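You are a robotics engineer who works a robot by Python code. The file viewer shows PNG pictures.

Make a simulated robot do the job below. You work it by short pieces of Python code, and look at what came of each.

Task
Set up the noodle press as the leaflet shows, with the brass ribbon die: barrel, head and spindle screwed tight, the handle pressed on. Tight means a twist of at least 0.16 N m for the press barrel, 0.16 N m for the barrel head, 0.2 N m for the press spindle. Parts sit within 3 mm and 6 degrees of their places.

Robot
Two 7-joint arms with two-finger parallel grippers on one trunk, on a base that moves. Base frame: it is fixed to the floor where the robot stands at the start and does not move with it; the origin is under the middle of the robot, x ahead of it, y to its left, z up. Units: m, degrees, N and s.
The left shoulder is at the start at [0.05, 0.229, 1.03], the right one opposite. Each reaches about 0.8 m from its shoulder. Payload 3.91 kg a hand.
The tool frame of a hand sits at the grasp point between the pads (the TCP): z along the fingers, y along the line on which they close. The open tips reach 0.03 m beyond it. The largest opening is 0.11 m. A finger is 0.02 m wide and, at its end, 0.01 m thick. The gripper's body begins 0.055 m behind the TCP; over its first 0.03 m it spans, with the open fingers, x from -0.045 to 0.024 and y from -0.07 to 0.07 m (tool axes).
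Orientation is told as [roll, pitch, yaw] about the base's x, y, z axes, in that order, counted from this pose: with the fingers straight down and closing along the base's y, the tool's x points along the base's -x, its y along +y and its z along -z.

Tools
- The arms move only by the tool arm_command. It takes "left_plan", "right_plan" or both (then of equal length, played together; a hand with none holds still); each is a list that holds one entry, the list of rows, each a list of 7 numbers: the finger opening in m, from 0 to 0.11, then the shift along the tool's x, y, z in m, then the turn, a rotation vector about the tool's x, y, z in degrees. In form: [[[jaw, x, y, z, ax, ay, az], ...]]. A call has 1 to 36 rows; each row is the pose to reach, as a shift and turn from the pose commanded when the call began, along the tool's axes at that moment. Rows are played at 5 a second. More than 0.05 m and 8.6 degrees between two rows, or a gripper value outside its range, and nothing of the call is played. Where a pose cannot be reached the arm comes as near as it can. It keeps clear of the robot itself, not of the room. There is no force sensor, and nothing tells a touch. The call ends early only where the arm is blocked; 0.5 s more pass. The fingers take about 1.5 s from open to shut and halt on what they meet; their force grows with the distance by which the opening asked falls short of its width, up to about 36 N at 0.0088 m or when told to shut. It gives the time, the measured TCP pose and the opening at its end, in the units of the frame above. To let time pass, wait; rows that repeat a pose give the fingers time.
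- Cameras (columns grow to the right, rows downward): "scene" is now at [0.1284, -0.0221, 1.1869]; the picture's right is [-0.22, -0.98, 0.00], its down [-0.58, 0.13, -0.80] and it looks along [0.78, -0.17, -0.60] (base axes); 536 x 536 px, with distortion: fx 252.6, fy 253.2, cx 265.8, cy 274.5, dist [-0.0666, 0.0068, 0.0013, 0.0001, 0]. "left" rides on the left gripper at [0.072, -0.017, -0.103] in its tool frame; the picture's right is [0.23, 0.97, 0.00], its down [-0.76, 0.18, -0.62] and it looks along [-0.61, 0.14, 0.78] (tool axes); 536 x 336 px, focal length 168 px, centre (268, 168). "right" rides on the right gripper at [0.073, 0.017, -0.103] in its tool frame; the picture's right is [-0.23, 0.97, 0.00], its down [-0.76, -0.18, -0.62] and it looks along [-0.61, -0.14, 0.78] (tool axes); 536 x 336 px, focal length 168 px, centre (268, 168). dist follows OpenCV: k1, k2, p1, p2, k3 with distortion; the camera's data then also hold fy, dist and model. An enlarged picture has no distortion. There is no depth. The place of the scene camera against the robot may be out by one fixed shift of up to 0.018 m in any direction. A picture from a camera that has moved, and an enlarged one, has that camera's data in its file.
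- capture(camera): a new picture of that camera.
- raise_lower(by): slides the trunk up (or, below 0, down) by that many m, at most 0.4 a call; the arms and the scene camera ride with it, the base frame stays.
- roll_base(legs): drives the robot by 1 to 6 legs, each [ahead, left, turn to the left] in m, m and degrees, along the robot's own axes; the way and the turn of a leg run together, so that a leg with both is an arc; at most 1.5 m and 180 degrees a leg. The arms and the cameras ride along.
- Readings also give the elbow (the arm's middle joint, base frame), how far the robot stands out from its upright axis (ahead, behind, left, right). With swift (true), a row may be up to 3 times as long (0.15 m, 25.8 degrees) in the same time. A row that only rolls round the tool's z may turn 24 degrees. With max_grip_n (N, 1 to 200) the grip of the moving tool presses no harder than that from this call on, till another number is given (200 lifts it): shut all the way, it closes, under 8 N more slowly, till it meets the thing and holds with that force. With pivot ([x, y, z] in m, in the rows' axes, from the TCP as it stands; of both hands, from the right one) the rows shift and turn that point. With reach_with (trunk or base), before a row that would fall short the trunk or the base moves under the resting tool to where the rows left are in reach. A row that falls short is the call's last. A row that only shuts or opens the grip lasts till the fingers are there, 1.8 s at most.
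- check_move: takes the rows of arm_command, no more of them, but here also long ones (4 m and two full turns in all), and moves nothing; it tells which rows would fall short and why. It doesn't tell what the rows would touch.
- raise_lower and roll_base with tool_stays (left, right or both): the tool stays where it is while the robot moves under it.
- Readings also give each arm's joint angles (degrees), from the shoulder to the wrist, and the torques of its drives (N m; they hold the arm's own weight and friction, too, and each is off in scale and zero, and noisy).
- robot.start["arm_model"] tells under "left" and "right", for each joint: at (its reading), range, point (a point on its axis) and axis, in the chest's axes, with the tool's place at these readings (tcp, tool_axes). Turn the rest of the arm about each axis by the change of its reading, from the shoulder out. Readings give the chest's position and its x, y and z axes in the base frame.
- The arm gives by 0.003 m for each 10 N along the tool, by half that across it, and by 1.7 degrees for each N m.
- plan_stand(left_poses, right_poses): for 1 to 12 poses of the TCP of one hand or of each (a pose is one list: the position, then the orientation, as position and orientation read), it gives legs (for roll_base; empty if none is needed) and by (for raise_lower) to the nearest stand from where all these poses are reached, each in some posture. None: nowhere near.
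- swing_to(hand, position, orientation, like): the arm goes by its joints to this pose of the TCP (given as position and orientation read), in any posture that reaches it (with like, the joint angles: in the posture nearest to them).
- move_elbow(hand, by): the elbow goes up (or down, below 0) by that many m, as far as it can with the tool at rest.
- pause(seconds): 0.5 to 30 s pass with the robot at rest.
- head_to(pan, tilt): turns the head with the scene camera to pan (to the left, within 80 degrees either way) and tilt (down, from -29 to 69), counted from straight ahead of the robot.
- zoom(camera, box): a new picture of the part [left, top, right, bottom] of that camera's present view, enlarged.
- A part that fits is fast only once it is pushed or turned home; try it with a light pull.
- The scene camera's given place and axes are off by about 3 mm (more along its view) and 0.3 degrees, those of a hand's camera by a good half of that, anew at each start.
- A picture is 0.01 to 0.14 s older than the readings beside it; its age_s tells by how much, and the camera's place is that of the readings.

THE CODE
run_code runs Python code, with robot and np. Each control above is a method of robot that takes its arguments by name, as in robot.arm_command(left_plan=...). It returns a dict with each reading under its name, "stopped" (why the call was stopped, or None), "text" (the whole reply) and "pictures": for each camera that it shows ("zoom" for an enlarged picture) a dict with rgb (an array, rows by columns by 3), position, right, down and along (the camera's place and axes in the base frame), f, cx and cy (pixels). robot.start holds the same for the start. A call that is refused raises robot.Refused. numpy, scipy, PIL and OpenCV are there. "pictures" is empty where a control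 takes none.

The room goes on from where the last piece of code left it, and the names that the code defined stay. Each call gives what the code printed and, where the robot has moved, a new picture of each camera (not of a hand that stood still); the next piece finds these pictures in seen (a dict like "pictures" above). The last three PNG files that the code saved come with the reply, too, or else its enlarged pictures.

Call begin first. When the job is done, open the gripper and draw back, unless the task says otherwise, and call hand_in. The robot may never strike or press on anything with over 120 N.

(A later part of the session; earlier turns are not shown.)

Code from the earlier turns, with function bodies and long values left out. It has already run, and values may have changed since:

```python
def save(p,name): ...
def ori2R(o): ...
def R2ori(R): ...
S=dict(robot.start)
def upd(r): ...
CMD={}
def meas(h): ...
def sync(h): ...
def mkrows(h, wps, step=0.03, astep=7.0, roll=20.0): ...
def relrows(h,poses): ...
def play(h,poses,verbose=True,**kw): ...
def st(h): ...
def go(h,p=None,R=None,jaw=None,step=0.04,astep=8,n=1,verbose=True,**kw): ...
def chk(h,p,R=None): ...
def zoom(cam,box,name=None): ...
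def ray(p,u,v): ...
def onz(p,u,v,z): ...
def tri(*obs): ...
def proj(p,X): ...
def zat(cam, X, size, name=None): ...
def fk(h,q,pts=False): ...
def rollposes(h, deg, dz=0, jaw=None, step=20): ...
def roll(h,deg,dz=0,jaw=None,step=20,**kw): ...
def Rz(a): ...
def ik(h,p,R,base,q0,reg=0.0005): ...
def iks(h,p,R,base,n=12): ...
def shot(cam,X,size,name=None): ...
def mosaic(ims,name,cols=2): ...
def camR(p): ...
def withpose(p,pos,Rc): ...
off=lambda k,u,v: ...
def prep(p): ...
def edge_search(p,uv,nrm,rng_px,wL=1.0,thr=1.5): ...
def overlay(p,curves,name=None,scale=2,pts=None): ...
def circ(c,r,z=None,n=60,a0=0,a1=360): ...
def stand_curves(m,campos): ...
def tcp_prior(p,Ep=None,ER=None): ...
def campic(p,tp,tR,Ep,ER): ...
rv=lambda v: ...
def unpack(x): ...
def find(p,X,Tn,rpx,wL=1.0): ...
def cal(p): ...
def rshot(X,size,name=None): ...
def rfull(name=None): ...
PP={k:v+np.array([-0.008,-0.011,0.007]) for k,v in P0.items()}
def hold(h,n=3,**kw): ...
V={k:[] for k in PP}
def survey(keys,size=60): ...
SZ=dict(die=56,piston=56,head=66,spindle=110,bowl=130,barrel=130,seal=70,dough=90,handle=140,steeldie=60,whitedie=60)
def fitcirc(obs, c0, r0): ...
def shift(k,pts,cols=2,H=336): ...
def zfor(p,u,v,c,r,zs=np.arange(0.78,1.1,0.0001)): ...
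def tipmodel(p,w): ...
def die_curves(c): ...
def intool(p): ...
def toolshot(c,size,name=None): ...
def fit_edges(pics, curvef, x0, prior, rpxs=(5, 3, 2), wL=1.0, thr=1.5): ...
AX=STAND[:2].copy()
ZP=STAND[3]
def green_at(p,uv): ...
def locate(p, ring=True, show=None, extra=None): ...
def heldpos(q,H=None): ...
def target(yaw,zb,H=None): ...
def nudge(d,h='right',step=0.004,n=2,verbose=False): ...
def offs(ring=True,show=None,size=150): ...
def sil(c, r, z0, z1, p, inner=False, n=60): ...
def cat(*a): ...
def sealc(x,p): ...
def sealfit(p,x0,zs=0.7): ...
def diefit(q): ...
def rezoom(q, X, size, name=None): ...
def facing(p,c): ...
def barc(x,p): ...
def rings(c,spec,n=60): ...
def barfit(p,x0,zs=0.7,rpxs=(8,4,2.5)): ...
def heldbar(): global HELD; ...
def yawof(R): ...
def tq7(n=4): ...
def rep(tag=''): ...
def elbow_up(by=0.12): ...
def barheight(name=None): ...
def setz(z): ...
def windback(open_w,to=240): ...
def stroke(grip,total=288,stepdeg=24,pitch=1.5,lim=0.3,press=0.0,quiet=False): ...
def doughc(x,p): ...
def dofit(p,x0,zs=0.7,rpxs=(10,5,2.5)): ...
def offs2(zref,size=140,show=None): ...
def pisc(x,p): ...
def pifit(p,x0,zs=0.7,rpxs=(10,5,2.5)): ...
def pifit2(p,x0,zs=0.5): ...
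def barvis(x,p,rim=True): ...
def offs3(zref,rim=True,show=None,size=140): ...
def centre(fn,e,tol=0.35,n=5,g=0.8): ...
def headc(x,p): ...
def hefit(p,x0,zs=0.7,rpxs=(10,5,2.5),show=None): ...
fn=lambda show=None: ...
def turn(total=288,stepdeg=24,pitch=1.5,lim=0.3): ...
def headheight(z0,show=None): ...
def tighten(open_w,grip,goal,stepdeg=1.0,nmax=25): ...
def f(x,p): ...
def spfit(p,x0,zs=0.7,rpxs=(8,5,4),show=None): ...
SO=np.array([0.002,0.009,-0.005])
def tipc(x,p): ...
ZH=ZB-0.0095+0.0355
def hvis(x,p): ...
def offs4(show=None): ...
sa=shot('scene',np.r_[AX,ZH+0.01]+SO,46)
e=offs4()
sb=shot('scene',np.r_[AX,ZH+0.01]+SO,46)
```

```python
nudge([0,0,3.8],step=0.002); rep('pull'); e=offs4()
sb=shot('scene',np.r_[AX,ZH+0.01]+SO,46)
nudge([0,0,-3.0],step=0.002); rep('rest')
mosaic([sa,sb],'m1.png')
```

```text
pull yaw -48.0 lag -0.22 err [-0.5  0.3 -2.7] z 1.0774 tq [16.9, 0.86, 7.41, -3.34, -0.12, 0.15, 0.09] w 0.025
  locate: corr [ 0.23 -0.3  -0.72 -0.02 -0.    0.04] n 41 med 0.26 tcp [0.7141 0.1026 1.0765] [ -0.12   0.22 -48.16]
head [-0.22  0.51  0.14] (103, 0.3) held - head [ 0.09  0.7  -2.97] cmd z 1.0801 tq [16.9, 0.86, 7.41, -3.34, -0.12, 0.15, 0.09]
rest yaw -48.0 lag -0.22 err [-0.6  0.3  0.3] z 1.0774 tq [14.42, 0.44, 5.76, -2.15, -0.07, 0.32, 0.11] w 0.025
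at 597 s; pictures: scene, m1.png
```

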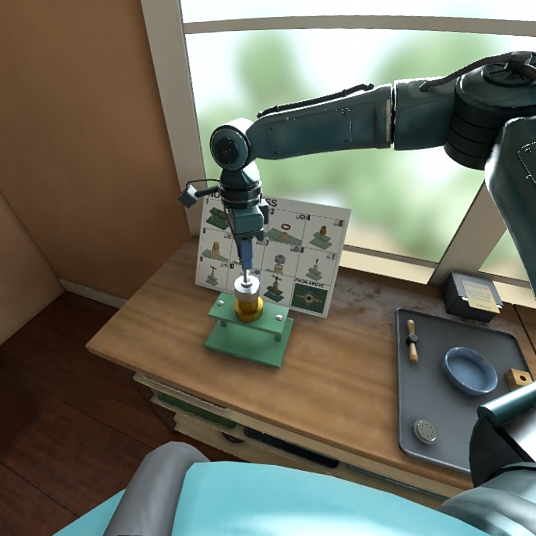

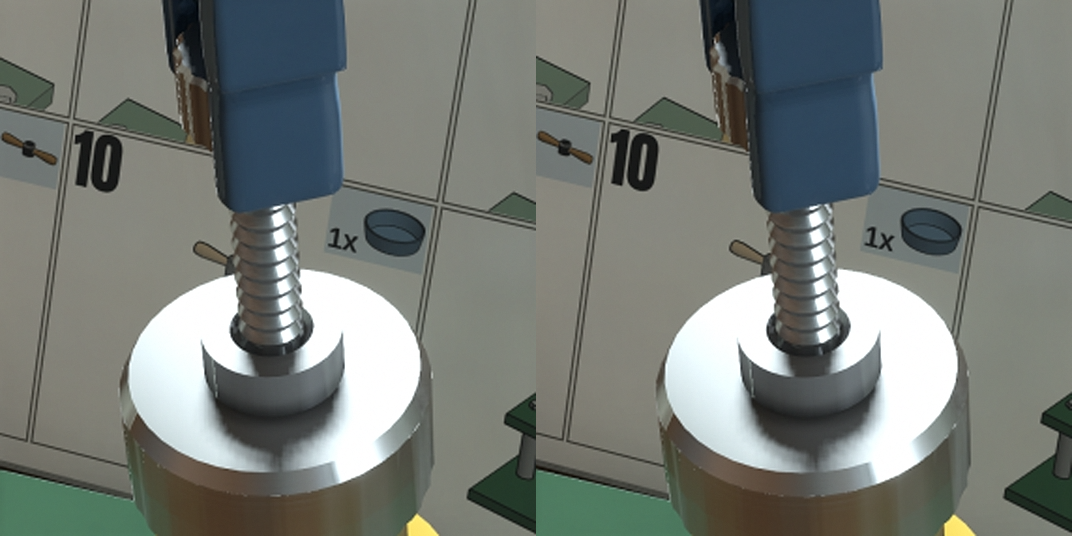

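```python
def spheight(z0,show=None):
    q=locate(rshot(np.r_[AX,ZP+0.01],120),ring=False)
    q2=rezoom(q,np.r_[AX,ZH+0.045],80)
    xh,eh=fit_edges([q2],hvis,np.r_[AX,ZH-0.0355]*1000,[2,2,0.15],rpxs=(7,4,2.5),thr=0.8)
    # the collar is on the head's axis: solve for its height alone
    best=None
    def f(x,p):
        c=np.r_[xh[:2],x[0]]/1000; a=facing(p,c); return rings(c,[(0.0127,0.0,a+75,a+160),(0.0127,0.0,a+200,a+285),(0.0127,-0.0125,a-60,a+60)],120)
    x,e=fit_edges([q2],f,[ZH*1000+67.5+z0],[3],rpxs=(8,5,3),thr=1.0)
    if show: overlay(q2,[f(x,q2)[0],hvis(xh,q2)[0]],show)
    b=np.r_[xh[:2],x[0]]; t=q['tp']*1000
    print('tip depth',round(x[0]-67.5-ZH*1000,2),e,'collar - tcp',np.round(b-t,2)); return x[0]-67.5-ZH*1000,b-t
windback(0.04); dep,d=spheight(-2.5,'m1.png')
s1=shot('scene',np.r_[AX,ZH+0.035]+SO,50)
nudge([d[0]*.7,d[1]*.7,d[2]+13.3])
go('right',jaw=0.0,n=2,max_grip_n=20,verbose=False); hold('right',2,verbose=False); nudge([0,0,-0.5])
done=turn(288,24,pitch=3,lim=0.3)
windback(0.04); dep,d=spheight(dep-2.5)
s2=shot('scene',np.r_[AX,ZH+0.035]+SO,50); mosaic([s1,s2],'m2.png')
```

```text
locate: corr [-0.98  0.34 -0.99  0.01  0.02 -0.02] n 61 med 0.18 tcp [0.714  0.1023 1.0755] [   0.08   -0.24 -119.97]
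tip depth -3.91 (93, 0.74) collar - tcp [ -0.23  -0.1  -13.26]
free [0.13, 0.12, 0.16, 0.1, 0.13, 0.15, 0.11, 0.08, 0.08, 0.14, 0.06, 0.09] [np.float64(-0.1), np.float64(-0.1), np.float64(-0.7), np.float64(-0.7), np.float64(-0.8), np.float64(-0.2), np.float64(-0.2), np.float64(-0.3), np.float64(-1.6), np.float64(-1.6), np.float64(-2.1), np.float64(-2.2)]
 yaw -48.0 lag -0.0 err [-0.3 -0.1 -2.2] z 1.072 tq [14.56, 0.61, 6.36, -2.75, -0.13, 0.21, 0.09] w 0.0251
  locate: corr [-0.85 -0.44 -1.17 -0.02  0.01 -0.03] n 61 med 0.23 tcp [0.7137 0.1023 1.072 ] [   0.04   -0.06 -119.99]
tip depth -7.04 (94, 0.82) collar - tcp [  0.04  -0.06 -12.92]
at 622 s; pictures: scene, right, m1.png, m2.png
```

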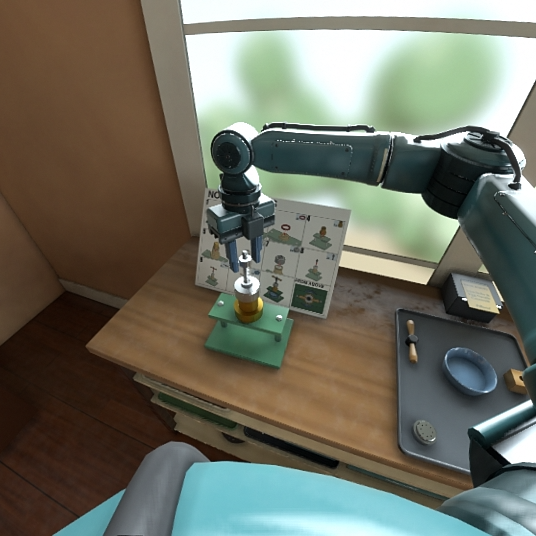

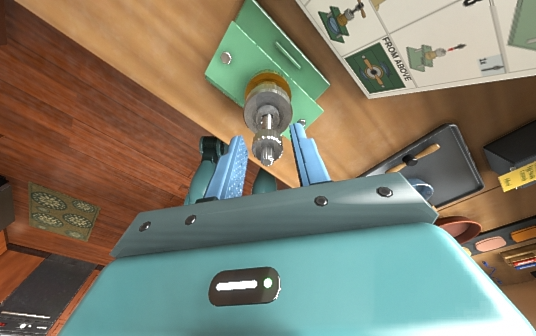

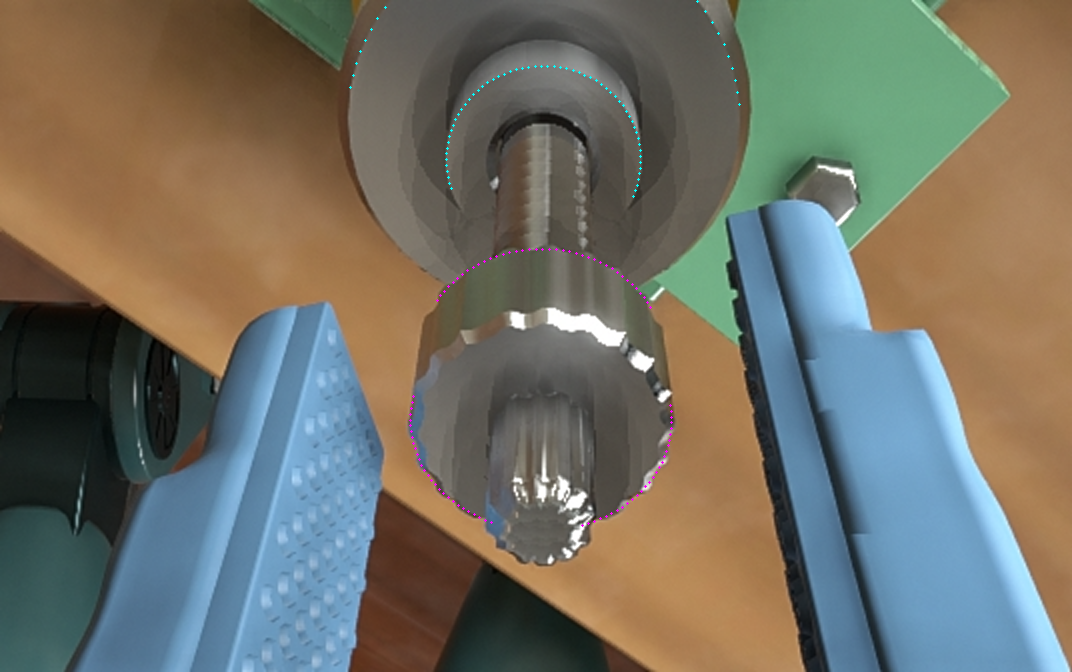

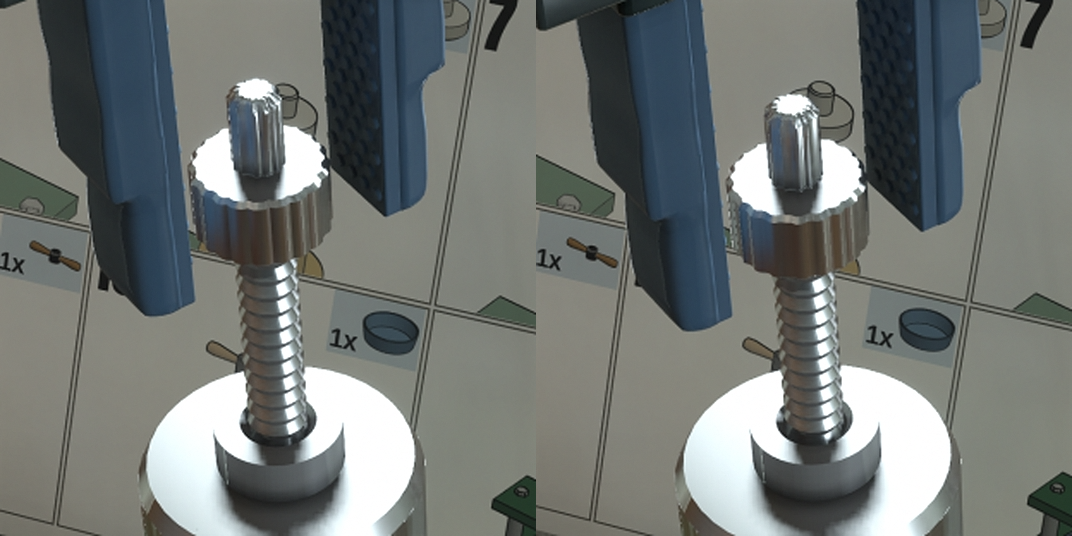

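```python
for k in range(4):
    nudge([d[0]*.7,d[1]*.7,d[2]+13.3])
    go('right',jaw=0.0,n=2,max_grip_n=24,verbose=False); hold('right',2,verbose=False); nudge([0,0,-0.4])
    done=turn(288,18,pitch=4,lim=0.25)
    if done: break
    windback(0.04); dprev=dep; dep,d=spheight(dep-3.1)
    if dprev-dep<2.3: print('less advance'); break
s2=shot('scene',np.r_[AX,ZH+0.025]+SO,50,'z1.png')
```

```text
free [0.05, 0.12, 0.1, 0.15, 0.13, 0.16, 0.12, 0.08, 0.17, 0.12, 0.13, 0.07, 0.1, 0.11, 0.1, 0.13] [np.float64(-1.7), np.float64(-1.7), np.float64(-1.2), np.float64(-1.2), np.float64(-1.2), np.float64(-1.1), np.float64(-1.1), np.float64(-1.1), np.float64(-0.8), np.float64(-0.8), np.float64(-0.8), np.float64(-0.6), np.float64(-0.6), np.float64(-0.6), np.float64(-0.6), np.float64(-0.6)]
 yaw -48.0 lag 0.1 err [-0.5  0.9 -0.6] z 1.0704 tq [12.67, -0.27, 4.53, -1.29, 0.19, 0.19, 0.13] w 0.0248
  locate: corr [-0.17 -0.42 -1.07 -0.02 -0.01 -0.03] n 58 med 0.18 tcp [0.7131 0.1027 1.0694] [   0.18   -0.12 -119.83]
tip depth -10.52 (92, 0.93) collar - tcp [  0.7   -0.4  -13.78]
free [0.14, 0.13, 0.12, 0.17, 0.16, 0.14, 0.12, 0.06, 0.14, 0.15, 0.14, 0.13, 0.12, 0.15, 0.1, 0.12] [np.float64(-0.7), np.float64(-0.7), np.float64(-2.3), np.float64(-2.3), np.float64(-2.3), np.float64(-0.7), np.float64(-0.7), np.float64(-0.7), np.float64(-1.3), np.float64(-1.3), np.float64(-1.3), np.float64(-2.0), np.float64(-2.0), np.float64(-2.0), np.float64(-2.1), np.float64(-2.1)]
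 yaw -48.0 lag -0.3 err [-0.4 -0.4 -2.1] z 1.0648 tq [14.25, 0.81, 4.68, -1.85, -0.17, -0.22, 0.12] w 0.0248
  locate: corr [-0.99 -0.02 -0.63 -0.01  0.01 -0.03] n 59 med 0.21 tcp [0.7136 0.1019 1.0655] [   0.13   -0.19 -119.8 ]
tip depth -13.81 (95, 0.96) collar - tcp [  0.1    0.34 -13.15]
free [0.1, 0.13, 0.05, 0.11, 0.1, 0.19, 0.08, 0.12, 0.11, 0.17, 0.16, 0.11, 0.14, 0.12, 0.13, 0.17] [np.float64(-0.9), np.float64(0.7), np.float64(0.7), np.float64(0.7), np.float64(-0.6), np.float64(-0.6), np.float64(-0.6), np.float64(-1.3), np.float64(-1.3), np.float64(-1.3), np.float64(-1.4), np.float64(-1.4), np.float64(-1.4), np.float64(-0.6), np.float64(-0.6), np.float64(-0.5)]
 yaw -48.0 lag 0.1 err [-0.6  0.6 -0.5] z 1.0629 tq [12.81, -1.15, 5.46, -0.86, 0.24, 0.74, 0.17] w 0.0247
  locate: corr [-0.27  0.55 -0.98  0.01 -0.01 -0.01] n 58 med 0.19 tcp [0.7144 0.1023 1.0616] [   0.02   -0.19 -120.03]
tip depth -16.68 (95, 0.98) collar - tcp [ -0.57   0.15 -12.17]
torque up after 36 [0.22, 0.28] [np.float64(-1.4), np.float64(-1.2)]
 yaw -156.0 lag 0.3 err [-0.2  0.3 -1.2] z 1.0626 tq [12.43, -0.18, 5.22, -0.37, 0.04, 0.16, 0.28] w 0.0252
at 690 s; pictures: scene, right, z1.png
```

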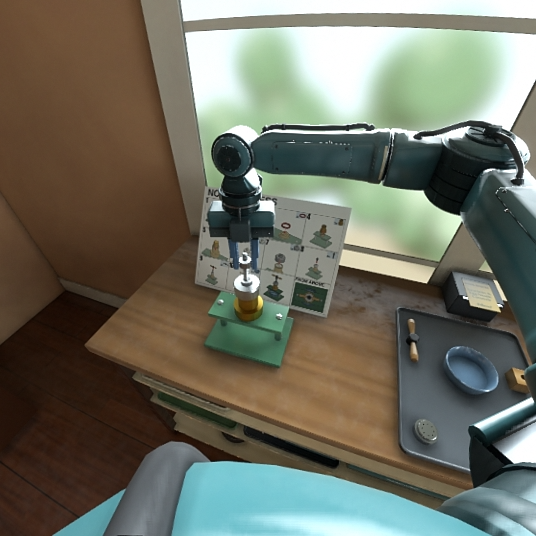

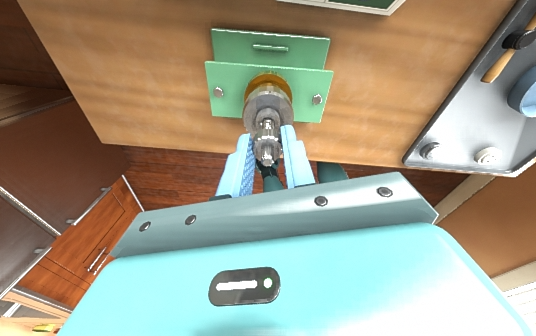

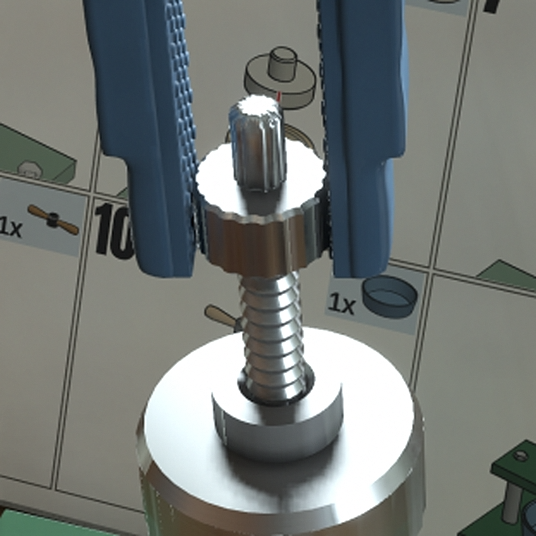

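```python
ok=tighten(0.036,200,0.32,stepdeg=1.0,nmax=16)
```

```text
open yaw -156.0 lag -0.0 err [ 0.4 -0.1 -1.1] z 1.0627 tq [14.01, -0.07, 6.31, -0.28, -0.01, 0.15, 0.06] w 0.0361
base 0.08333333333333333
grip yaw -156.0 lag 0.1 err [ 0.3 -0.  -1.1] z 1.0627 tq [13.73, -0.08, 5.97, -0.44, -0.02, 0.08, 0.03] w 0.0252
 yaw -157.0 lag 0.4 err [ 0.3 -0.  -1.1] z 1.0627 tq [13.63, 0.26, 6.05, -0.32, -0.01, 0.1, 0.3] w 0.0252
 yaw -158.0 lag 0.3 err [ 0.3 -0.  -1.1] z 1.0627 tq [12.59, -0.46, 5.57, -0.63, 0.08, 0.14, 0.29] w 0.0252
 yaw -159.0 lag 0.1 err [ 0.3 -0.  -1.1] z 1.0627 tq [12.58, -0.19, 5.43, -0.25, 0.1, 0.16, 0.29] w 0.0252
 yaw -160.0 lag 0.5 err [ 0.3 -0.  -1.1] z 1.0627 tq [13.63, 0.27, 5.93, -0.33, 0.11, 0.14, 0.28] w 0.0252
 yaw -161.0 lag 0.3 err [ 0.3 -0.  -1.2] z 1.0626 tq [13.58, 0.25, 6.33, -0.5, 0.08, 0.13, 0.31] w 0.0252
 yaw -162.0 lag 0.7 err [ 0.3 -0.  -1.2] z 1.0626 tq [13.53, 0.46, 6.09, -0.5, 0.03, 0.13, 0.33] w 0.0252
 yaw -163.0 lag 0.3 err [ 0.3 -0.  -1.2] z 1.0626 tq [13.9, 0.23, 6.12, -0.16, 0.03, 0.17, 0.3] w 0.0252
 yaw -164.0 lag 0.3 err [ 0.3 -0.  -1.2] z 1.0626 tq [13.83, 0.2, 6.37, -0.22, 0.07, 0.11, 0.27] w 0.0252
 yaw -165.0 lag 0.3 err [ 0.3 -0.  -1.2] z 1.0626 tq [13.62, 0.31, 6.14, -0.52, 0.06, 0.15, 0.29] w 0.0252
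 yaw -166.0 lag 0.5 err [ 0.3 -0.  -1.2] z 1.0626 tq [13.81, 0.34, 6.24, -0.63, 0.03, 0.12, 0.31] w 0.0252
 yaw -167.0 lag 0.5 err [ 0.3 -0.  -1.2] z 1.0626 tq [13.94, 0.31, 6.19, -0.62, 0.03, 0.13, 0.34] w 0.0252
 yaw -168.0 lag 0.8 err [ 0.3 -0.1 -1.2] z 1.0626 tq [13.58, 0.17, 6.33, -0.5, 0.0, 0.09, 0.49] w 0.0252
held [13.92    0.3433  6.24   -0.7767  0.07    0.1367  0.4867]
 yaw -168.0 lag 0.8 err [ 0.3 -0.1 -1.2] z 1.0626 tq [13.88, 0.4, 6.23, -1.08, 0.08, 0.13, 0.48] w 0.0252
at 701 s; pictures: scene, right
```

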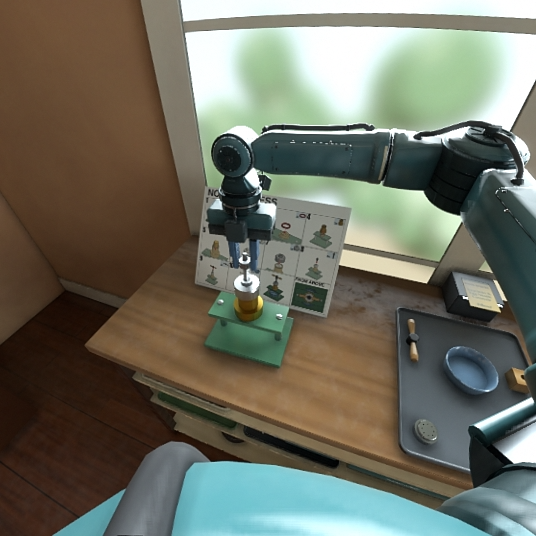

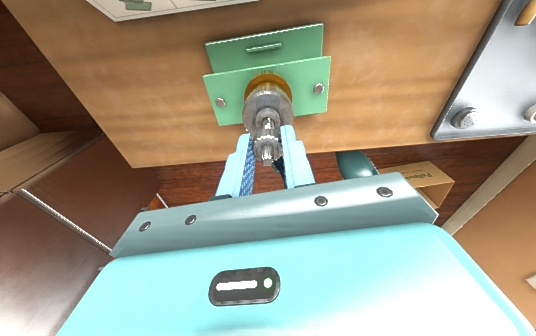

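```python
go('right',jaw=0.05,n=2,verbose=False); go('right',[AX[0],AX[1],1.11],step=0.012); hold('right',2)
qs=[]
for a in(45,-90,-90,-90):
    roll('right',a,verbose=False); hold('right',2,verbose=False)
    q=locate(rshot(np.r_[AX,ZP+0.01],115),ring=False); qs.append(rezoom(q,np.r_[AX,ZH+0.045],60))
ZC=ZH+0.0675-0.0172
mosaic([overlay(q,[circ(AX,0.0127,ZC,40),circ(AX,0.0035,ZC+0.0165,16),circ(AX,0.01285,ZH,40)],scale=1) for q in qs],'m1.png')
s2=shot('scene',np.r_[AX,ZH+0.025]+SO,50,'z1.png')
```

```text
right t 703.1 pos [0.7144 0.1025 1.1079] ori [0.0, 0.0, -168.0] w 0.0498 err mm [-0.   0.3 -2.1] rot [ 0.  0. -0.] q [104.7, 24.1, -96.6, 82.6, 103.4, -91.2, -93.8]
right t 703.6 pos [0.7142 0.1025 1.1083] ori [0.0, 0.0, -168.0] w 0.0498 err mm [-0.2  0.3 -1.7] rot [ 0.  0. -0.] q [104.7, 24.1, -96.6, 82.7, 103.4, -91.2, -93.7]
  locate: corr [-0.05 -0.22 -1.03 -0.01 -0.01 -0.01] n 67 med 0.15 tcp [0.7132 0.1029 1.1076] [   0.03   -0.18 -123.03]
  locate: corr [-0.65  0.22 -1.55 -0.01  0.02  0.01] n 61 med 0.19 tcp [0.7141 0.1027 1.1061] [ -0.06  -0.09 146.88]
  locate: corr [-0.7  -0.9  -0.51 -0.04  0.03 -0.  ] n 67 med 0.12 tcp [0.7145 0.1021 1.1076] [-0.1   0.03 57.01]
  locate: corr [-0.33  0.42 -0.87  0.02  0.02  0.01] n 57 med 0.11 tcp [0.7143 0.1021 1.1081] [ -0.22  -0.02 -32.72]
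at 711 s; pictures: scene, right, m1.png, z1.png
```

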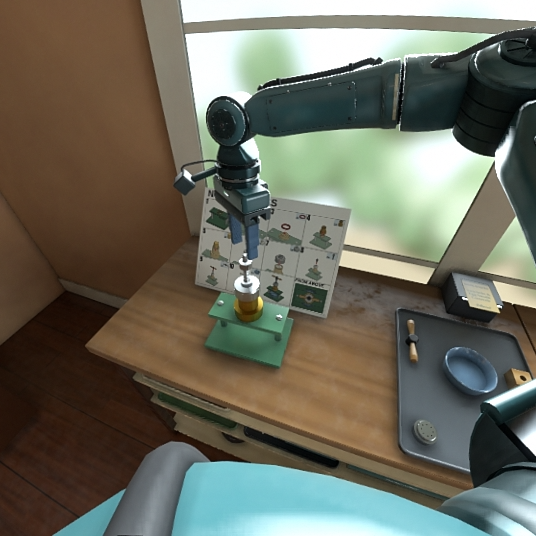

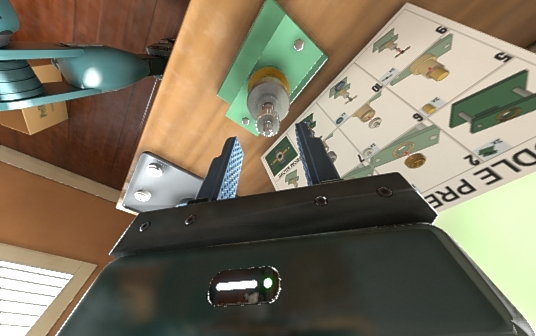

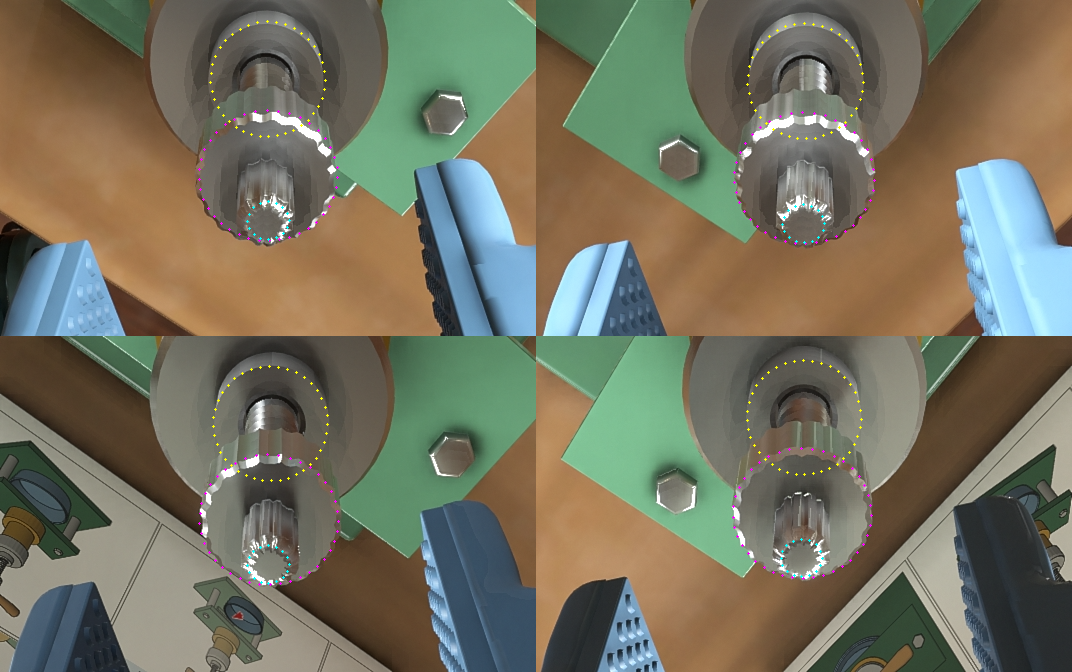

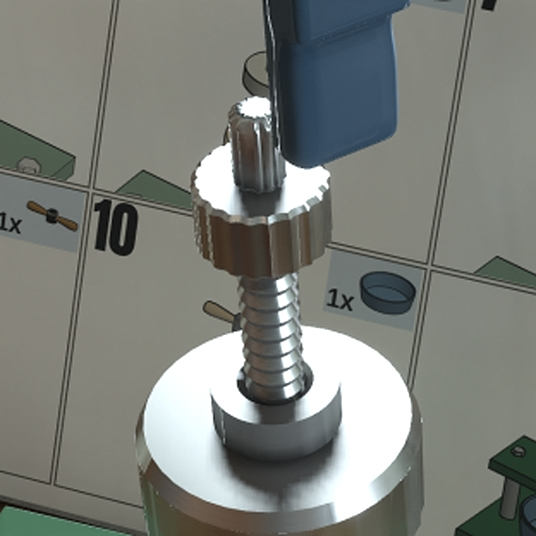

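```python
QS_sp=qs
go('right',CMD['right'][0]+[0,0,0.015],jaw=0.09,verbose=False); roll('right',60,verbose=False)
go('right',[0.76,-0.15,1.1],[0,0,20],step=0.035,verbose=False)
go('right',[0.85,-0.29,1.0],[0,0,10],step=0.035,verbose=False)
PP['handle']=np.array([0.856,-0.289,0.826]); V['handle']=[]; SZ['handle']=130; HV=[]
r=go('right',[0.856,-0.289,0.93],[0,0,10],step=0.03); hold('right',2); survey(['handle'],SZ); HV.append(rshot(PP['handle'],56))
for a in(80,-160):
    roll('right',a,verbose=False); hold('right',2); survey(['handle'],SZ); HV.append(rshot(PP['handle'],56))
mosaic([i for ab in zip(V['handle'],HV) for i in ab],'m1.png')
```

```text
right t 718.3 pos [ 0.8555 -0.2878  0.9287] ori [-0.2, 0.2, 10.1] w 0.0898 err mm [-0.5  1.2 -1.3] rot [-0.2  0.2  0.1] q [107.8, 87.4, -125.8, 102.3, 86.8, -72.5, 45.3]
right t 718.7 pos [ 0.8553 -0.2878  0.9289] ori [-0.1, 0.1, 10.1] w 0.0898 err mm [-0.7  1.2 -1.1] rot [-0.1  0.1  0.1] q [107.9, 87.5, -125.7, 102.4, 86.7, -72.5, 45.3]
right t 720.5 pos [ 0.855  -0.2879  0.9281] ori [0.0, 0.0, 90.1] w 0.0898 err mm [-1.   1.1 -1.9] rot [-0.   0.   0.1] q [102.2, 87.5, -120.0, 102.2, 86.7, -72.4, -34.8]
right t 723.7 pos [ 0.8555 -0.2888  0.9291] ori [0.2, -0.2, -70.1] w 0.0898 err mm [-0.5  0.2 -0.9] rot [-0.1 -0.3 -0.1] q [91.8, 87.5, -110.2, 102.0, 85.9, -72.0, 125.5]
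at 724 s; pictures: scene, right, m1.png
```

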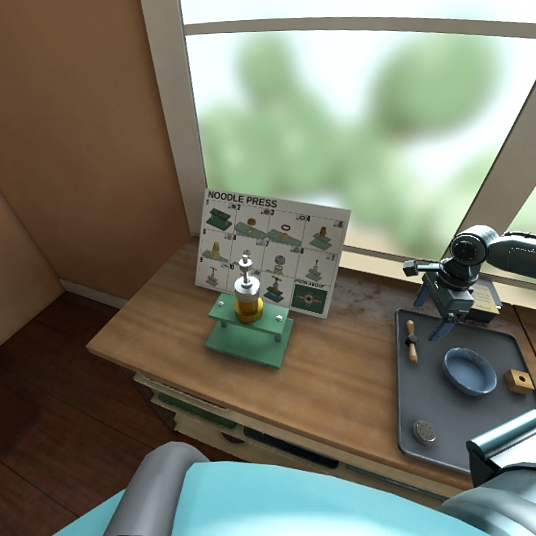

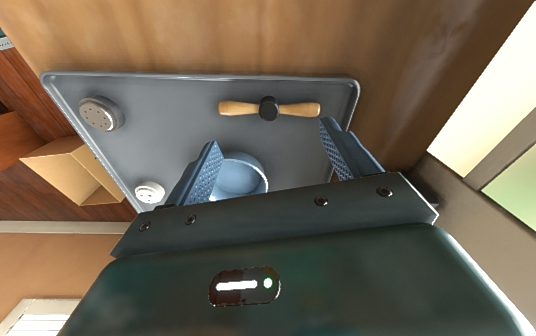

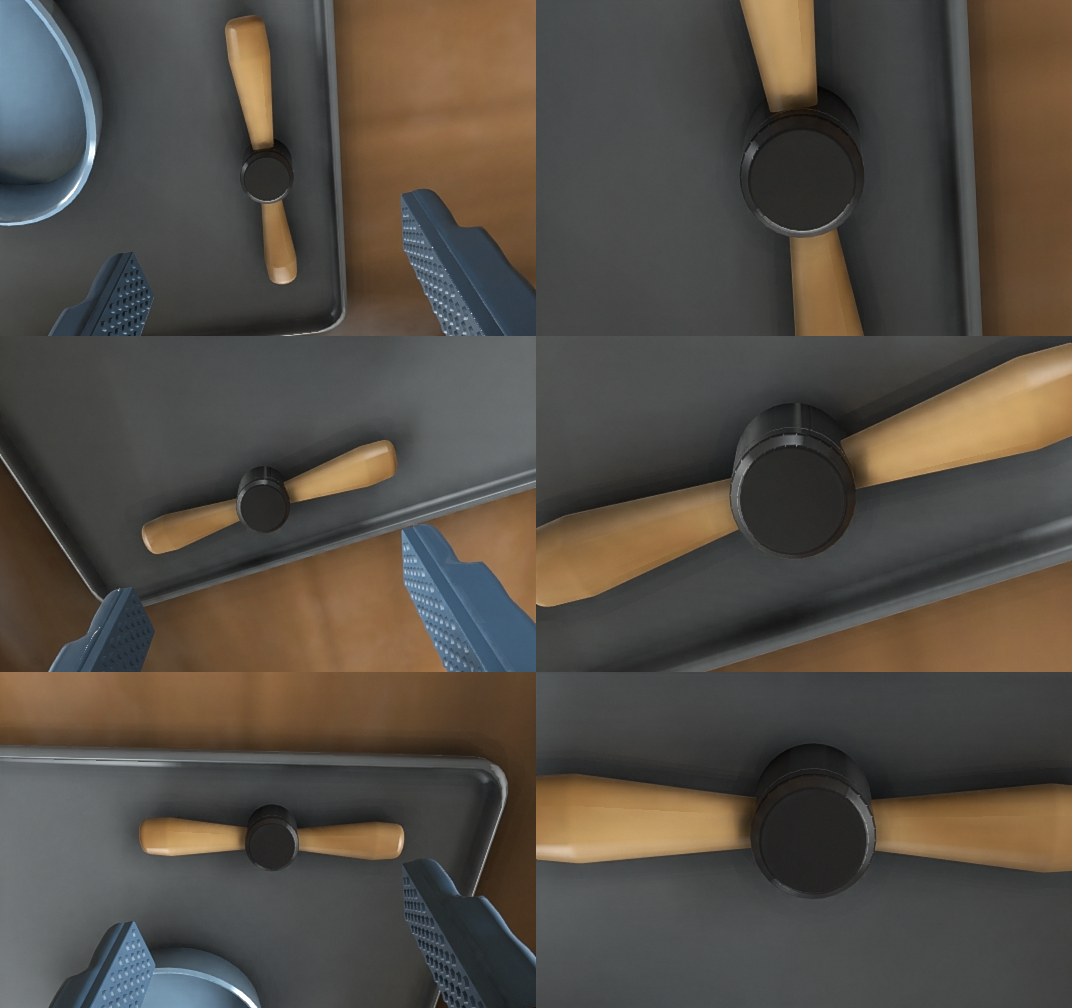

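```python
Hd=V['handle']
c=tri((HV[0],801-536,180),(HV[1],792-536,499-336),(HV[2],814-536,840-672)); print('cap',c)
A=tri((Hd[0],244,20),(Hd[1],393,456-336),(Hd[2],141,836-672)); B=tri((Hd[0],283,277),(Hd[1],146,539-336),(Hd[2],403,841-672)); print(A,B)
dd=B[0]-A[0]; print('dir',np.degrees(np.arctan2(dd[1],dd[0])),np.linalg.norm(dd))
for p,a,b in[(Hd[1],(393,456-336),(146,539-336)),(Hd[2],(141,836-672),(403,841-672))]:
    dd=onz(p,*b,0.82)-onz(p,*a,0.82); print(np.degrees(np.arctan2(dd[1],dd[0])))
def hubc(x,p):
    x=x/1000; a=facing(p,x); cx,cy,zt,rt,ro,zo,z0=x
    return rings([cx,cy,0],[(rt,zt),(ro,zo,a+100,a+260),(ro,z0,a-50,a+50)],80)
x,e=fit_edges(HV,hubc,np.r_[c[0]*1000,11,13,c[0][2]*1000-2,807.5],[2,2,2,2,2,2,1],rpxs=(6,4,2.5),thr=0.6); print(x,e); HUx=x
mosaic([overlay(p,[hubc(x,p)[0]],scale=3)[150:750,550:1100] for p in HV],'m1.png',3)
print('rim',onz(Hd[0],333,170,0.815),onz(Hd[0],323,170,0.812))
```

```text
cap (array([ 0.8579, -0.2895,  0.8283]), [np.float64(0.5), np.float64(0.4), np.float64(0.1)])
(array([ 0.795 , -0.2956,  0.8193]), [np.float64(1.1), np.float64(0.7), np.float64(0.8)]) (array([ 0.9223, -0.2833,  0.8166]), [np.float64(0.5), np.float64(0.2), np.float64(0.7)])
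dir 5.526582915864144 0.12789276219303355
5.467422594054334
5.713351663320939
[ 857.6651 -289.6984  829.1072   11.0313   12.7921  827.4334  806.5106] (374, 0.61)
rim [ 0.8603 -0.2559  0.815 ] [ 0.8611 -0.2606  0.812 ]
at 724 s; pictures: m1.png
```

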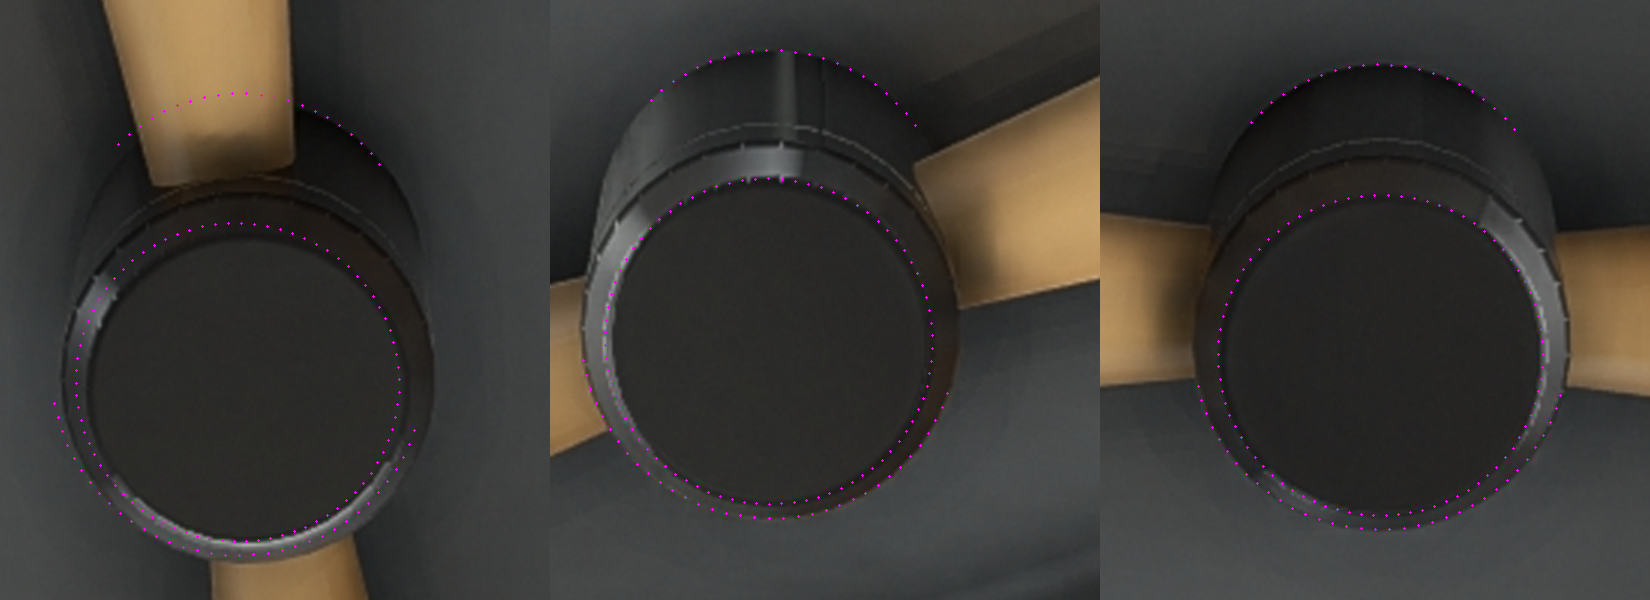

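```python
HU=np.array([0.8579,-0.2895,0.8073])
def hufit(p,x0,zs=0.7,rpxs=(8,5,3),show=None):
    def f(x,p):
        a=facing(p,x/1000); return rings(x/1000,[(0.0108,0.0215),(0.0128,0.0198,a+90,a+155),(0.0128,0.0198,a+205,a+270),(0.0128,0.0,a+30,a+70),(0.0128,0.0,a-70,a-30)],100)
    x,e=fit_edges([p],f,x0,[3,3,zs],rpxs=rpxs,thr=0.6)
    if show: overlay(p,[f(x,p)[0]],show)
    return x,e
go('right',jaw=0.034,verbose=False); roll('right',75.6,verbose=False)
go('right',[HU[0],HU[1],0.872],step=0.012); hold('right',2)
p=rshot(HU+[0,0,0.015],60); x,e=hufit(p,HU*1000,rpxs=(12,6,3)); print(x,e,p['tp'])
if np.linalg.norm(x[:2]-HU[:2]*1000)<3 and e[0]>50:
    d=x-p['tp']*1000; nudge([d[0],d[1]-0.5,d[2]+36],step=0.006)
    p=rshot(HU+[0,0,0.015],70); x,e=hufit(p,HU*1000,show='m1.png',rpxs=(12,6,3)); print(x,e,p['tp'],'rel',x-p['tp']*1000)
```

```text
right t 727.8 pos [ 0.8579 -0.2887  0.8707] ori [0.0, 0.0, 5.7] w 0.0337 err mm [ 0.   0.8 -1.3] rot [-0.   0.   0.1] q [80.4, 83.1, -108.8, 96.8, 85.0, -62.2, 49.6]
right t 728.2 pos [ 0.858  -0.2884  0.871 ] ori [0.0, 0.0, 5.7] w 0.0337 err mm [ 0.1  1.1 -1. ] rot [-0.   0.   0.1] q [80.4, 83.1, -108.7, 96.8, 85.0, -62.2, 49.7]
[ 857.7424 -289.3912  807.2146] (151, 0.63) [ 0.8582 -0.289   0.8705]
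[ 857.9724 -289.1913  807.4533] (150, 0.58) [ 0.8587 -0.2895  0.8438] rel [ -0.7183   0.3227 -36.3547]
at 730 s; pictures: scene, right, m1.png
```

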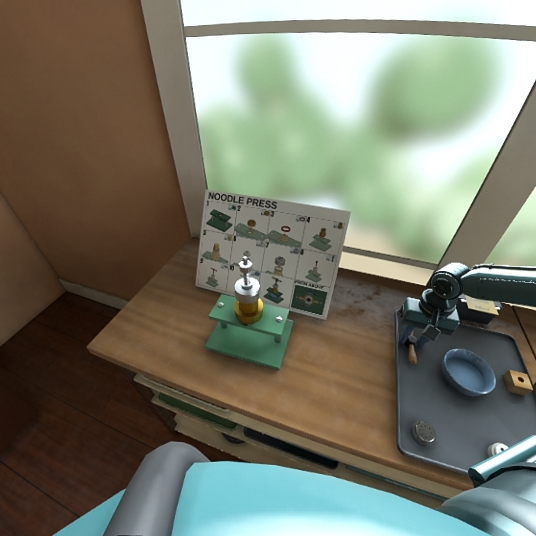

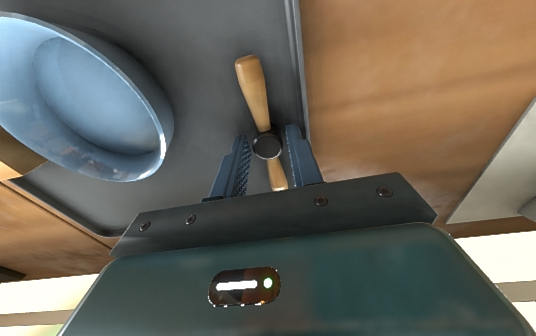

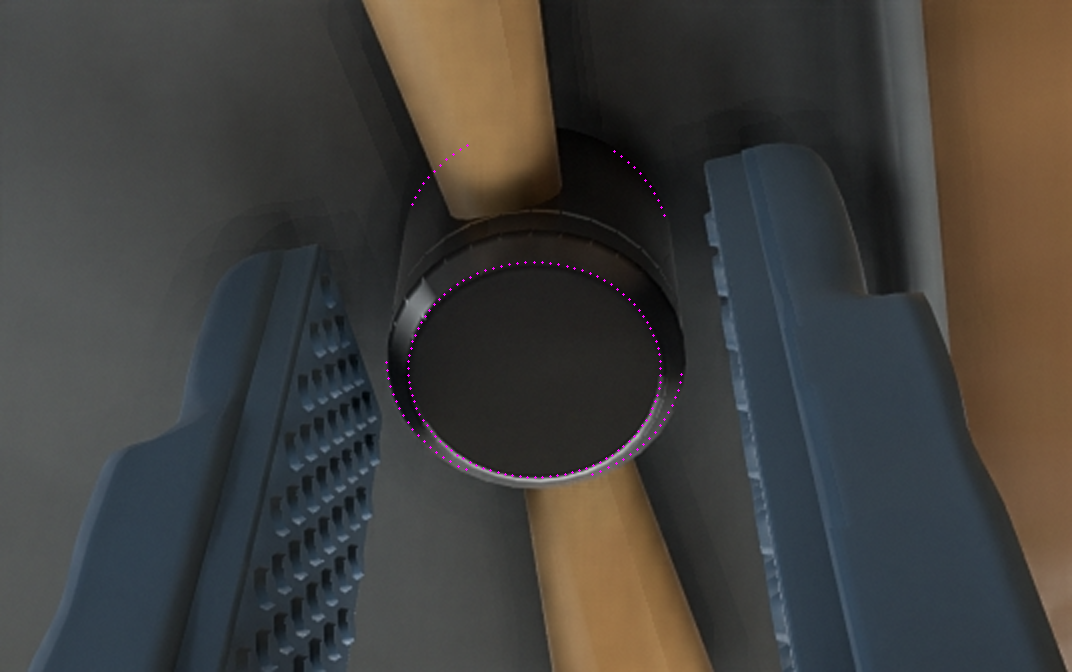

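```python
nudge([-0.5,0,-1.2])
p0=toolshot([0,0,-0.02],70); x0,e=hufit(intool(p0),[0,0,-35],1,rpxs=(12,6,3)); print(x0,e)
go('right',jaw=0.0,n=2,max_grip_n=200); hold('right',3)
nudge([0,0,20],step=0.007); go('right',[0.85,-0.29,0.98],step=0.025); hold('right',2)
p2=toolshot([0,0,-0.02],70)
x,e=hufit(intool(p2),x0*[1,0,1],1,show='m1.png'); print(x,e); HELD=x/1000
go('right',[0.76,-0.15,1.15],step=0.035)
chk('right',[0.62,-0.08,1.24],[0,70,5.6]);
```

```text
[  0.3914   0.7394 -35.5428] (149, 0.57)
right t 732.1 pos [ 0.8573 -0.2895  0.8425] ori [0.0, 0.0, 5.7] w 0.0248 err mm [ 0.3  0.9 -1. ] rot [-0.   0.   0.1] q [76.7, 80.3, -110.5, 93.5, 85.0, -56.7, 49.7]
right t 732.8 pos [ 0.8573 -0.2895  0.8425] ori [0.0, 0.0, 5.7] w 0.0248 err mm [ 0.3  0.9 -1. ] rot [-0.   0.   0.1] q [76.7, 80.3, -110.5, 93.5, 85.0, -56.7, 49.7]
right t 735.7 pos [ 0.8517 -0.2898  0.9784] ori [0.0, 0.1, 5.7] w 0.0248 err mm [ 1.7  0.2 -1.6] rot [-0.   0.1  0.1] q [87.6, 90.4, -96.6, 105.3, 87.6, -81.5, 49.6]
right t 736.1 pos [ 0.8518 -0.2899  0.9783] ori [0.0, 0.0, 5.7] w 0.0248 err mm [ 1.8  0.1 -1.7] rot [-0.   0.   0.1] q [87.6, 90.4, -96.6, 105.2, 87.6, -81.4, 49.6]
[  0.1408   0.1898 -35.1931] (145, 0.65)
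right t 738.0 pos [ 0.7602 -0.1536  1.1494] ori [-0.1, 0.0, 5.7] w 0.0248 err mm [ 0.2 -3.6 -0.6] rot [-0.1 -0.   0.1] q [103.7, 70.2, -82.0, 115.2, 103.5, -106.9, 81.9]
every row is in reach
at 738 s; pictures: scene, right, m1.png
```

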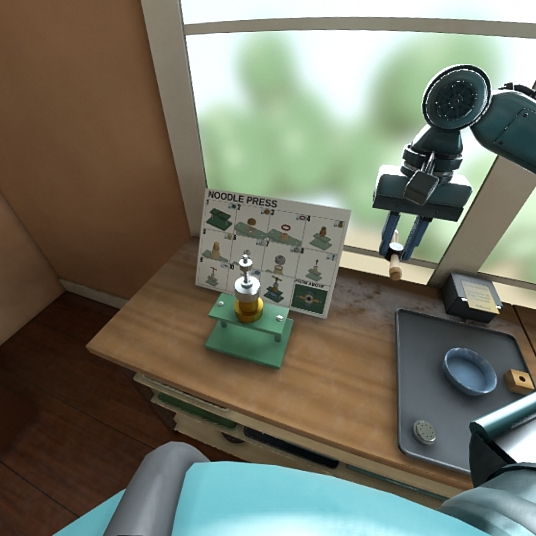

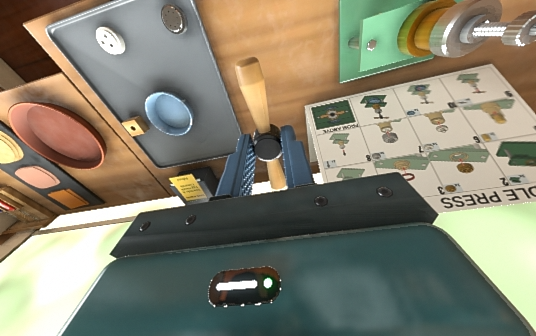

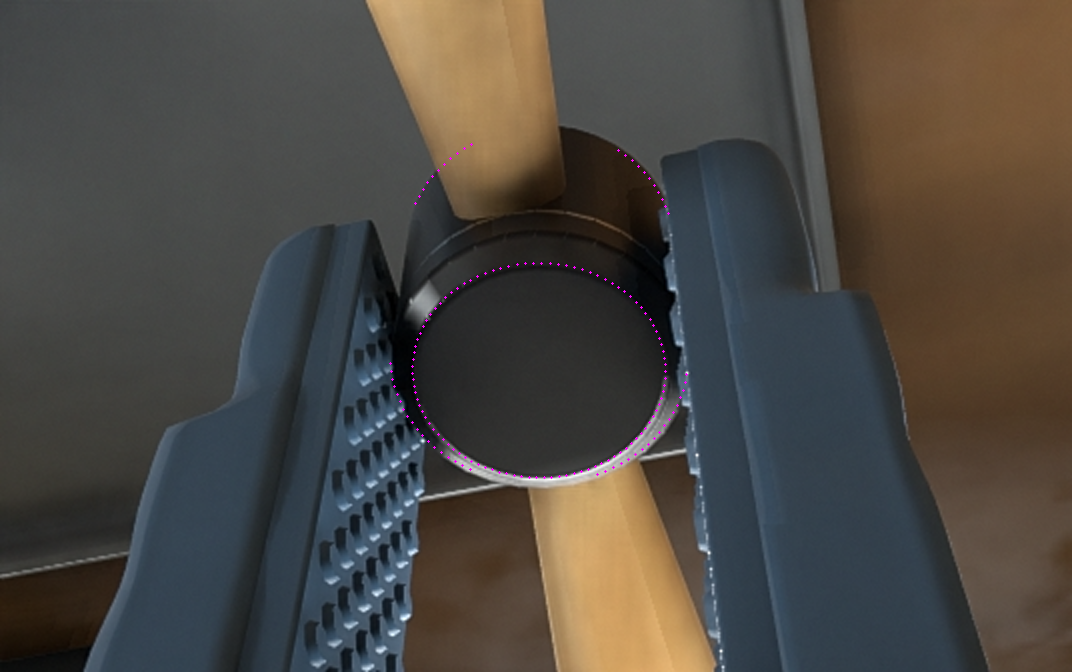

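```python
go('right',[0.63,-0.08,1.22],[0,70,5.6],step=0.03,astep=7); hold('right',2)
upd(robot.head_to(pan=-35,tilt=5))
tp,tR=meas('right')
s=shot('scene',tp+tR@[0,0,0.035]+SO,60,'z1.png')
```

```text
right t 740.4 pos [ 0.631  -0.0807  1.2189] ori [-0.6, 69.9, 5.0] w 0.0248 err mm [ 1.  -0.7 -1.1] rot [-0.2 -0.1 -0. ] q [91.6, 54.2, -79.2, 97.7, 164.7, -104.7, 97.7]
right t 740.9 pos [ 0.6308 -0.0813  1.2201] ori [-0.6, 69.9, 5.0] w 0.0248 err mm [ 0.8 -1.3  0.1] rot [-0.2 -0.1 -0. ] q [90.2, 53.7, -76.4, 97.5, 164.4, -105.2, 99.5]
at 742 s; pictures: scene, right, z1.png
```

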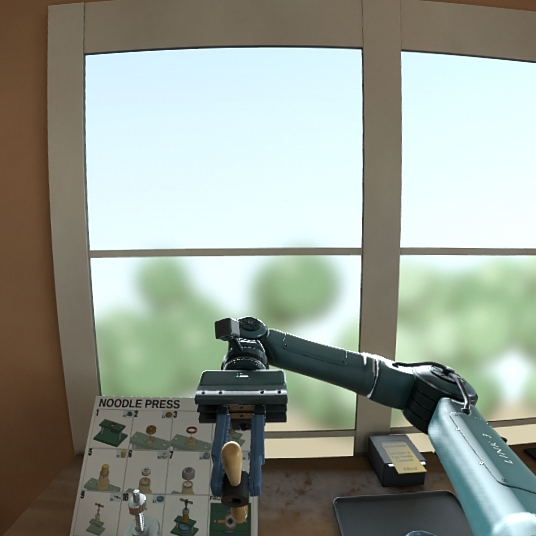

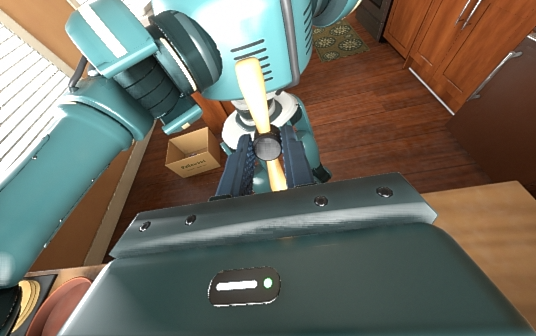

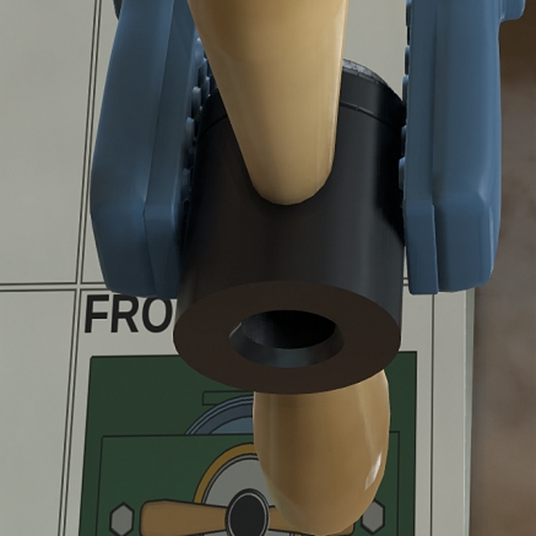

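```python
upd(robot.head_to(pan=-15,tilt=42))
go('right',[0.73,-0.08,1.16],[0,0,5.6],step=0.03,astep=7)
roll('right',97.44-5.6,verbose=False)
ZT=ZC+0.0165
go('right',target(97.44,ZT+0.04),step=0.03,verbose=False); elbow_up(0.05)
go('right',target(97.44,ZT+0.010),step=0.008); hold('right',2)
x,e=hufit(intool(toolshot([0,0,-0.02],70)),HELD*1000,1); print(x,e); HELD=x/1000
def hvis2(x,p):
    a=facing(p,x/1000); return rings(x/1000,[(0.0268,0.0261,a+25,a+120),(0.0268,0.0261,a-120,a-45),(0.0337,0.0245-0.0635,a+15,a+90),(0.0337,0.0245-0.0635,a-90,a-45)],100)
def offs5(show=None):
    q=locate(rshot(np.r_[AX,ZP+0.01],120),ring=False)
    q2=rezoom(q,np.r_[AX,ZH+0.03],80)
    x,e=fit_edges([q2],hvis2,np.r_[AX,ZH-0.0355]*1000,[2,2,0.15],rpxs=(6,4,2.5),thr=0.8)
    h=heldpos(q)*1000; ee=np.r_[h[:2]-x[:2],h[2]-ZT*1000]
    print('head',np.round(x-np.r_[AX,ZH-0.0355]*1000,2),e,'held - head',np.round(ee,2),'cmd z',round(CMD['right'][0][2],4),'tq',S['right_joint torques'])
    if show: overlay(q2,[hvis2(x,q2)[0],circ(h/1000,0.0128,n=40),circ(x/1000,0.0127,ZC,40)],show)
    return ee
e=offs5('m1.png'); s=shot('scene',np.r_[AX,ZT]+SO,45,'z1.png')
```

```text
right t 746.1 pos [ 0.7308 -0.0801  1.1593] ori [0.2, -0.1, 5.7] w 0.0248 err mm [ 0.8 -0.1 -0.7] rot [ 0.2 -0.1  0.1] q [105.4, 56.3, -82.7, 111.1, 105.6, -105.2, 92.2]
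elbow [0.7267, -0.1963, 1.3149] [111.8, 22.6, -101.0, 80.2, 110.0, -91.2, -1.4] None
right t 750.8 pos [0.7142 0.1034 1.1397] ori [-0.2, 0.0, 97.5] w 0.0248 err mm [-0.4  1.4 -0.9] rot [ 0.  -0.2  0.1] q [111.7, 22.7, -101.0, 80.2, 109.9, -91.2, -1.4]
right t 752.0 pos [0.7151 0.1008 1.1085] ori [-0.2, 0.0, 97.5] w 0.0248 err mm [ 0.5 -1.2 -2.1] rot [ 0.  -0.2  0.1] q [110.0, 23.2, -103.4, 82.3, 108.7, -87.5, -0.7]
right t 752.5 pos [0.7151 0.1007 1.1087] ori [-0.2, 0.0, 97.5] w 0.0248 err mm [ 0.5 -1.3 -1.9] rot [ 0.  -0.2  0.1] q [110.0, 23.3, -103.3, 82.3, 108.7, -87.5, -0.7]
[ -0.3654   0.337  -34.059 ] (154, 0.92)
  locate: corr [ 0.16  0.18 -0.01  0.01 -0.01 -0.01] n 31 med 0.15 tcp [0.7149 0.1018 1.1088] [-0.15  0.   97.45]
head [-0.71  0.9  -0.  ] (53, 0.69) held - head [ 1.03 -1.66  9.32] cmd z 1.1106 tq [13.84, 0.17, 5.86, -1.26, 0.01, 0.1, 0.1]
at 753 s; pictures: scene, right, m1.png, z1.png
```

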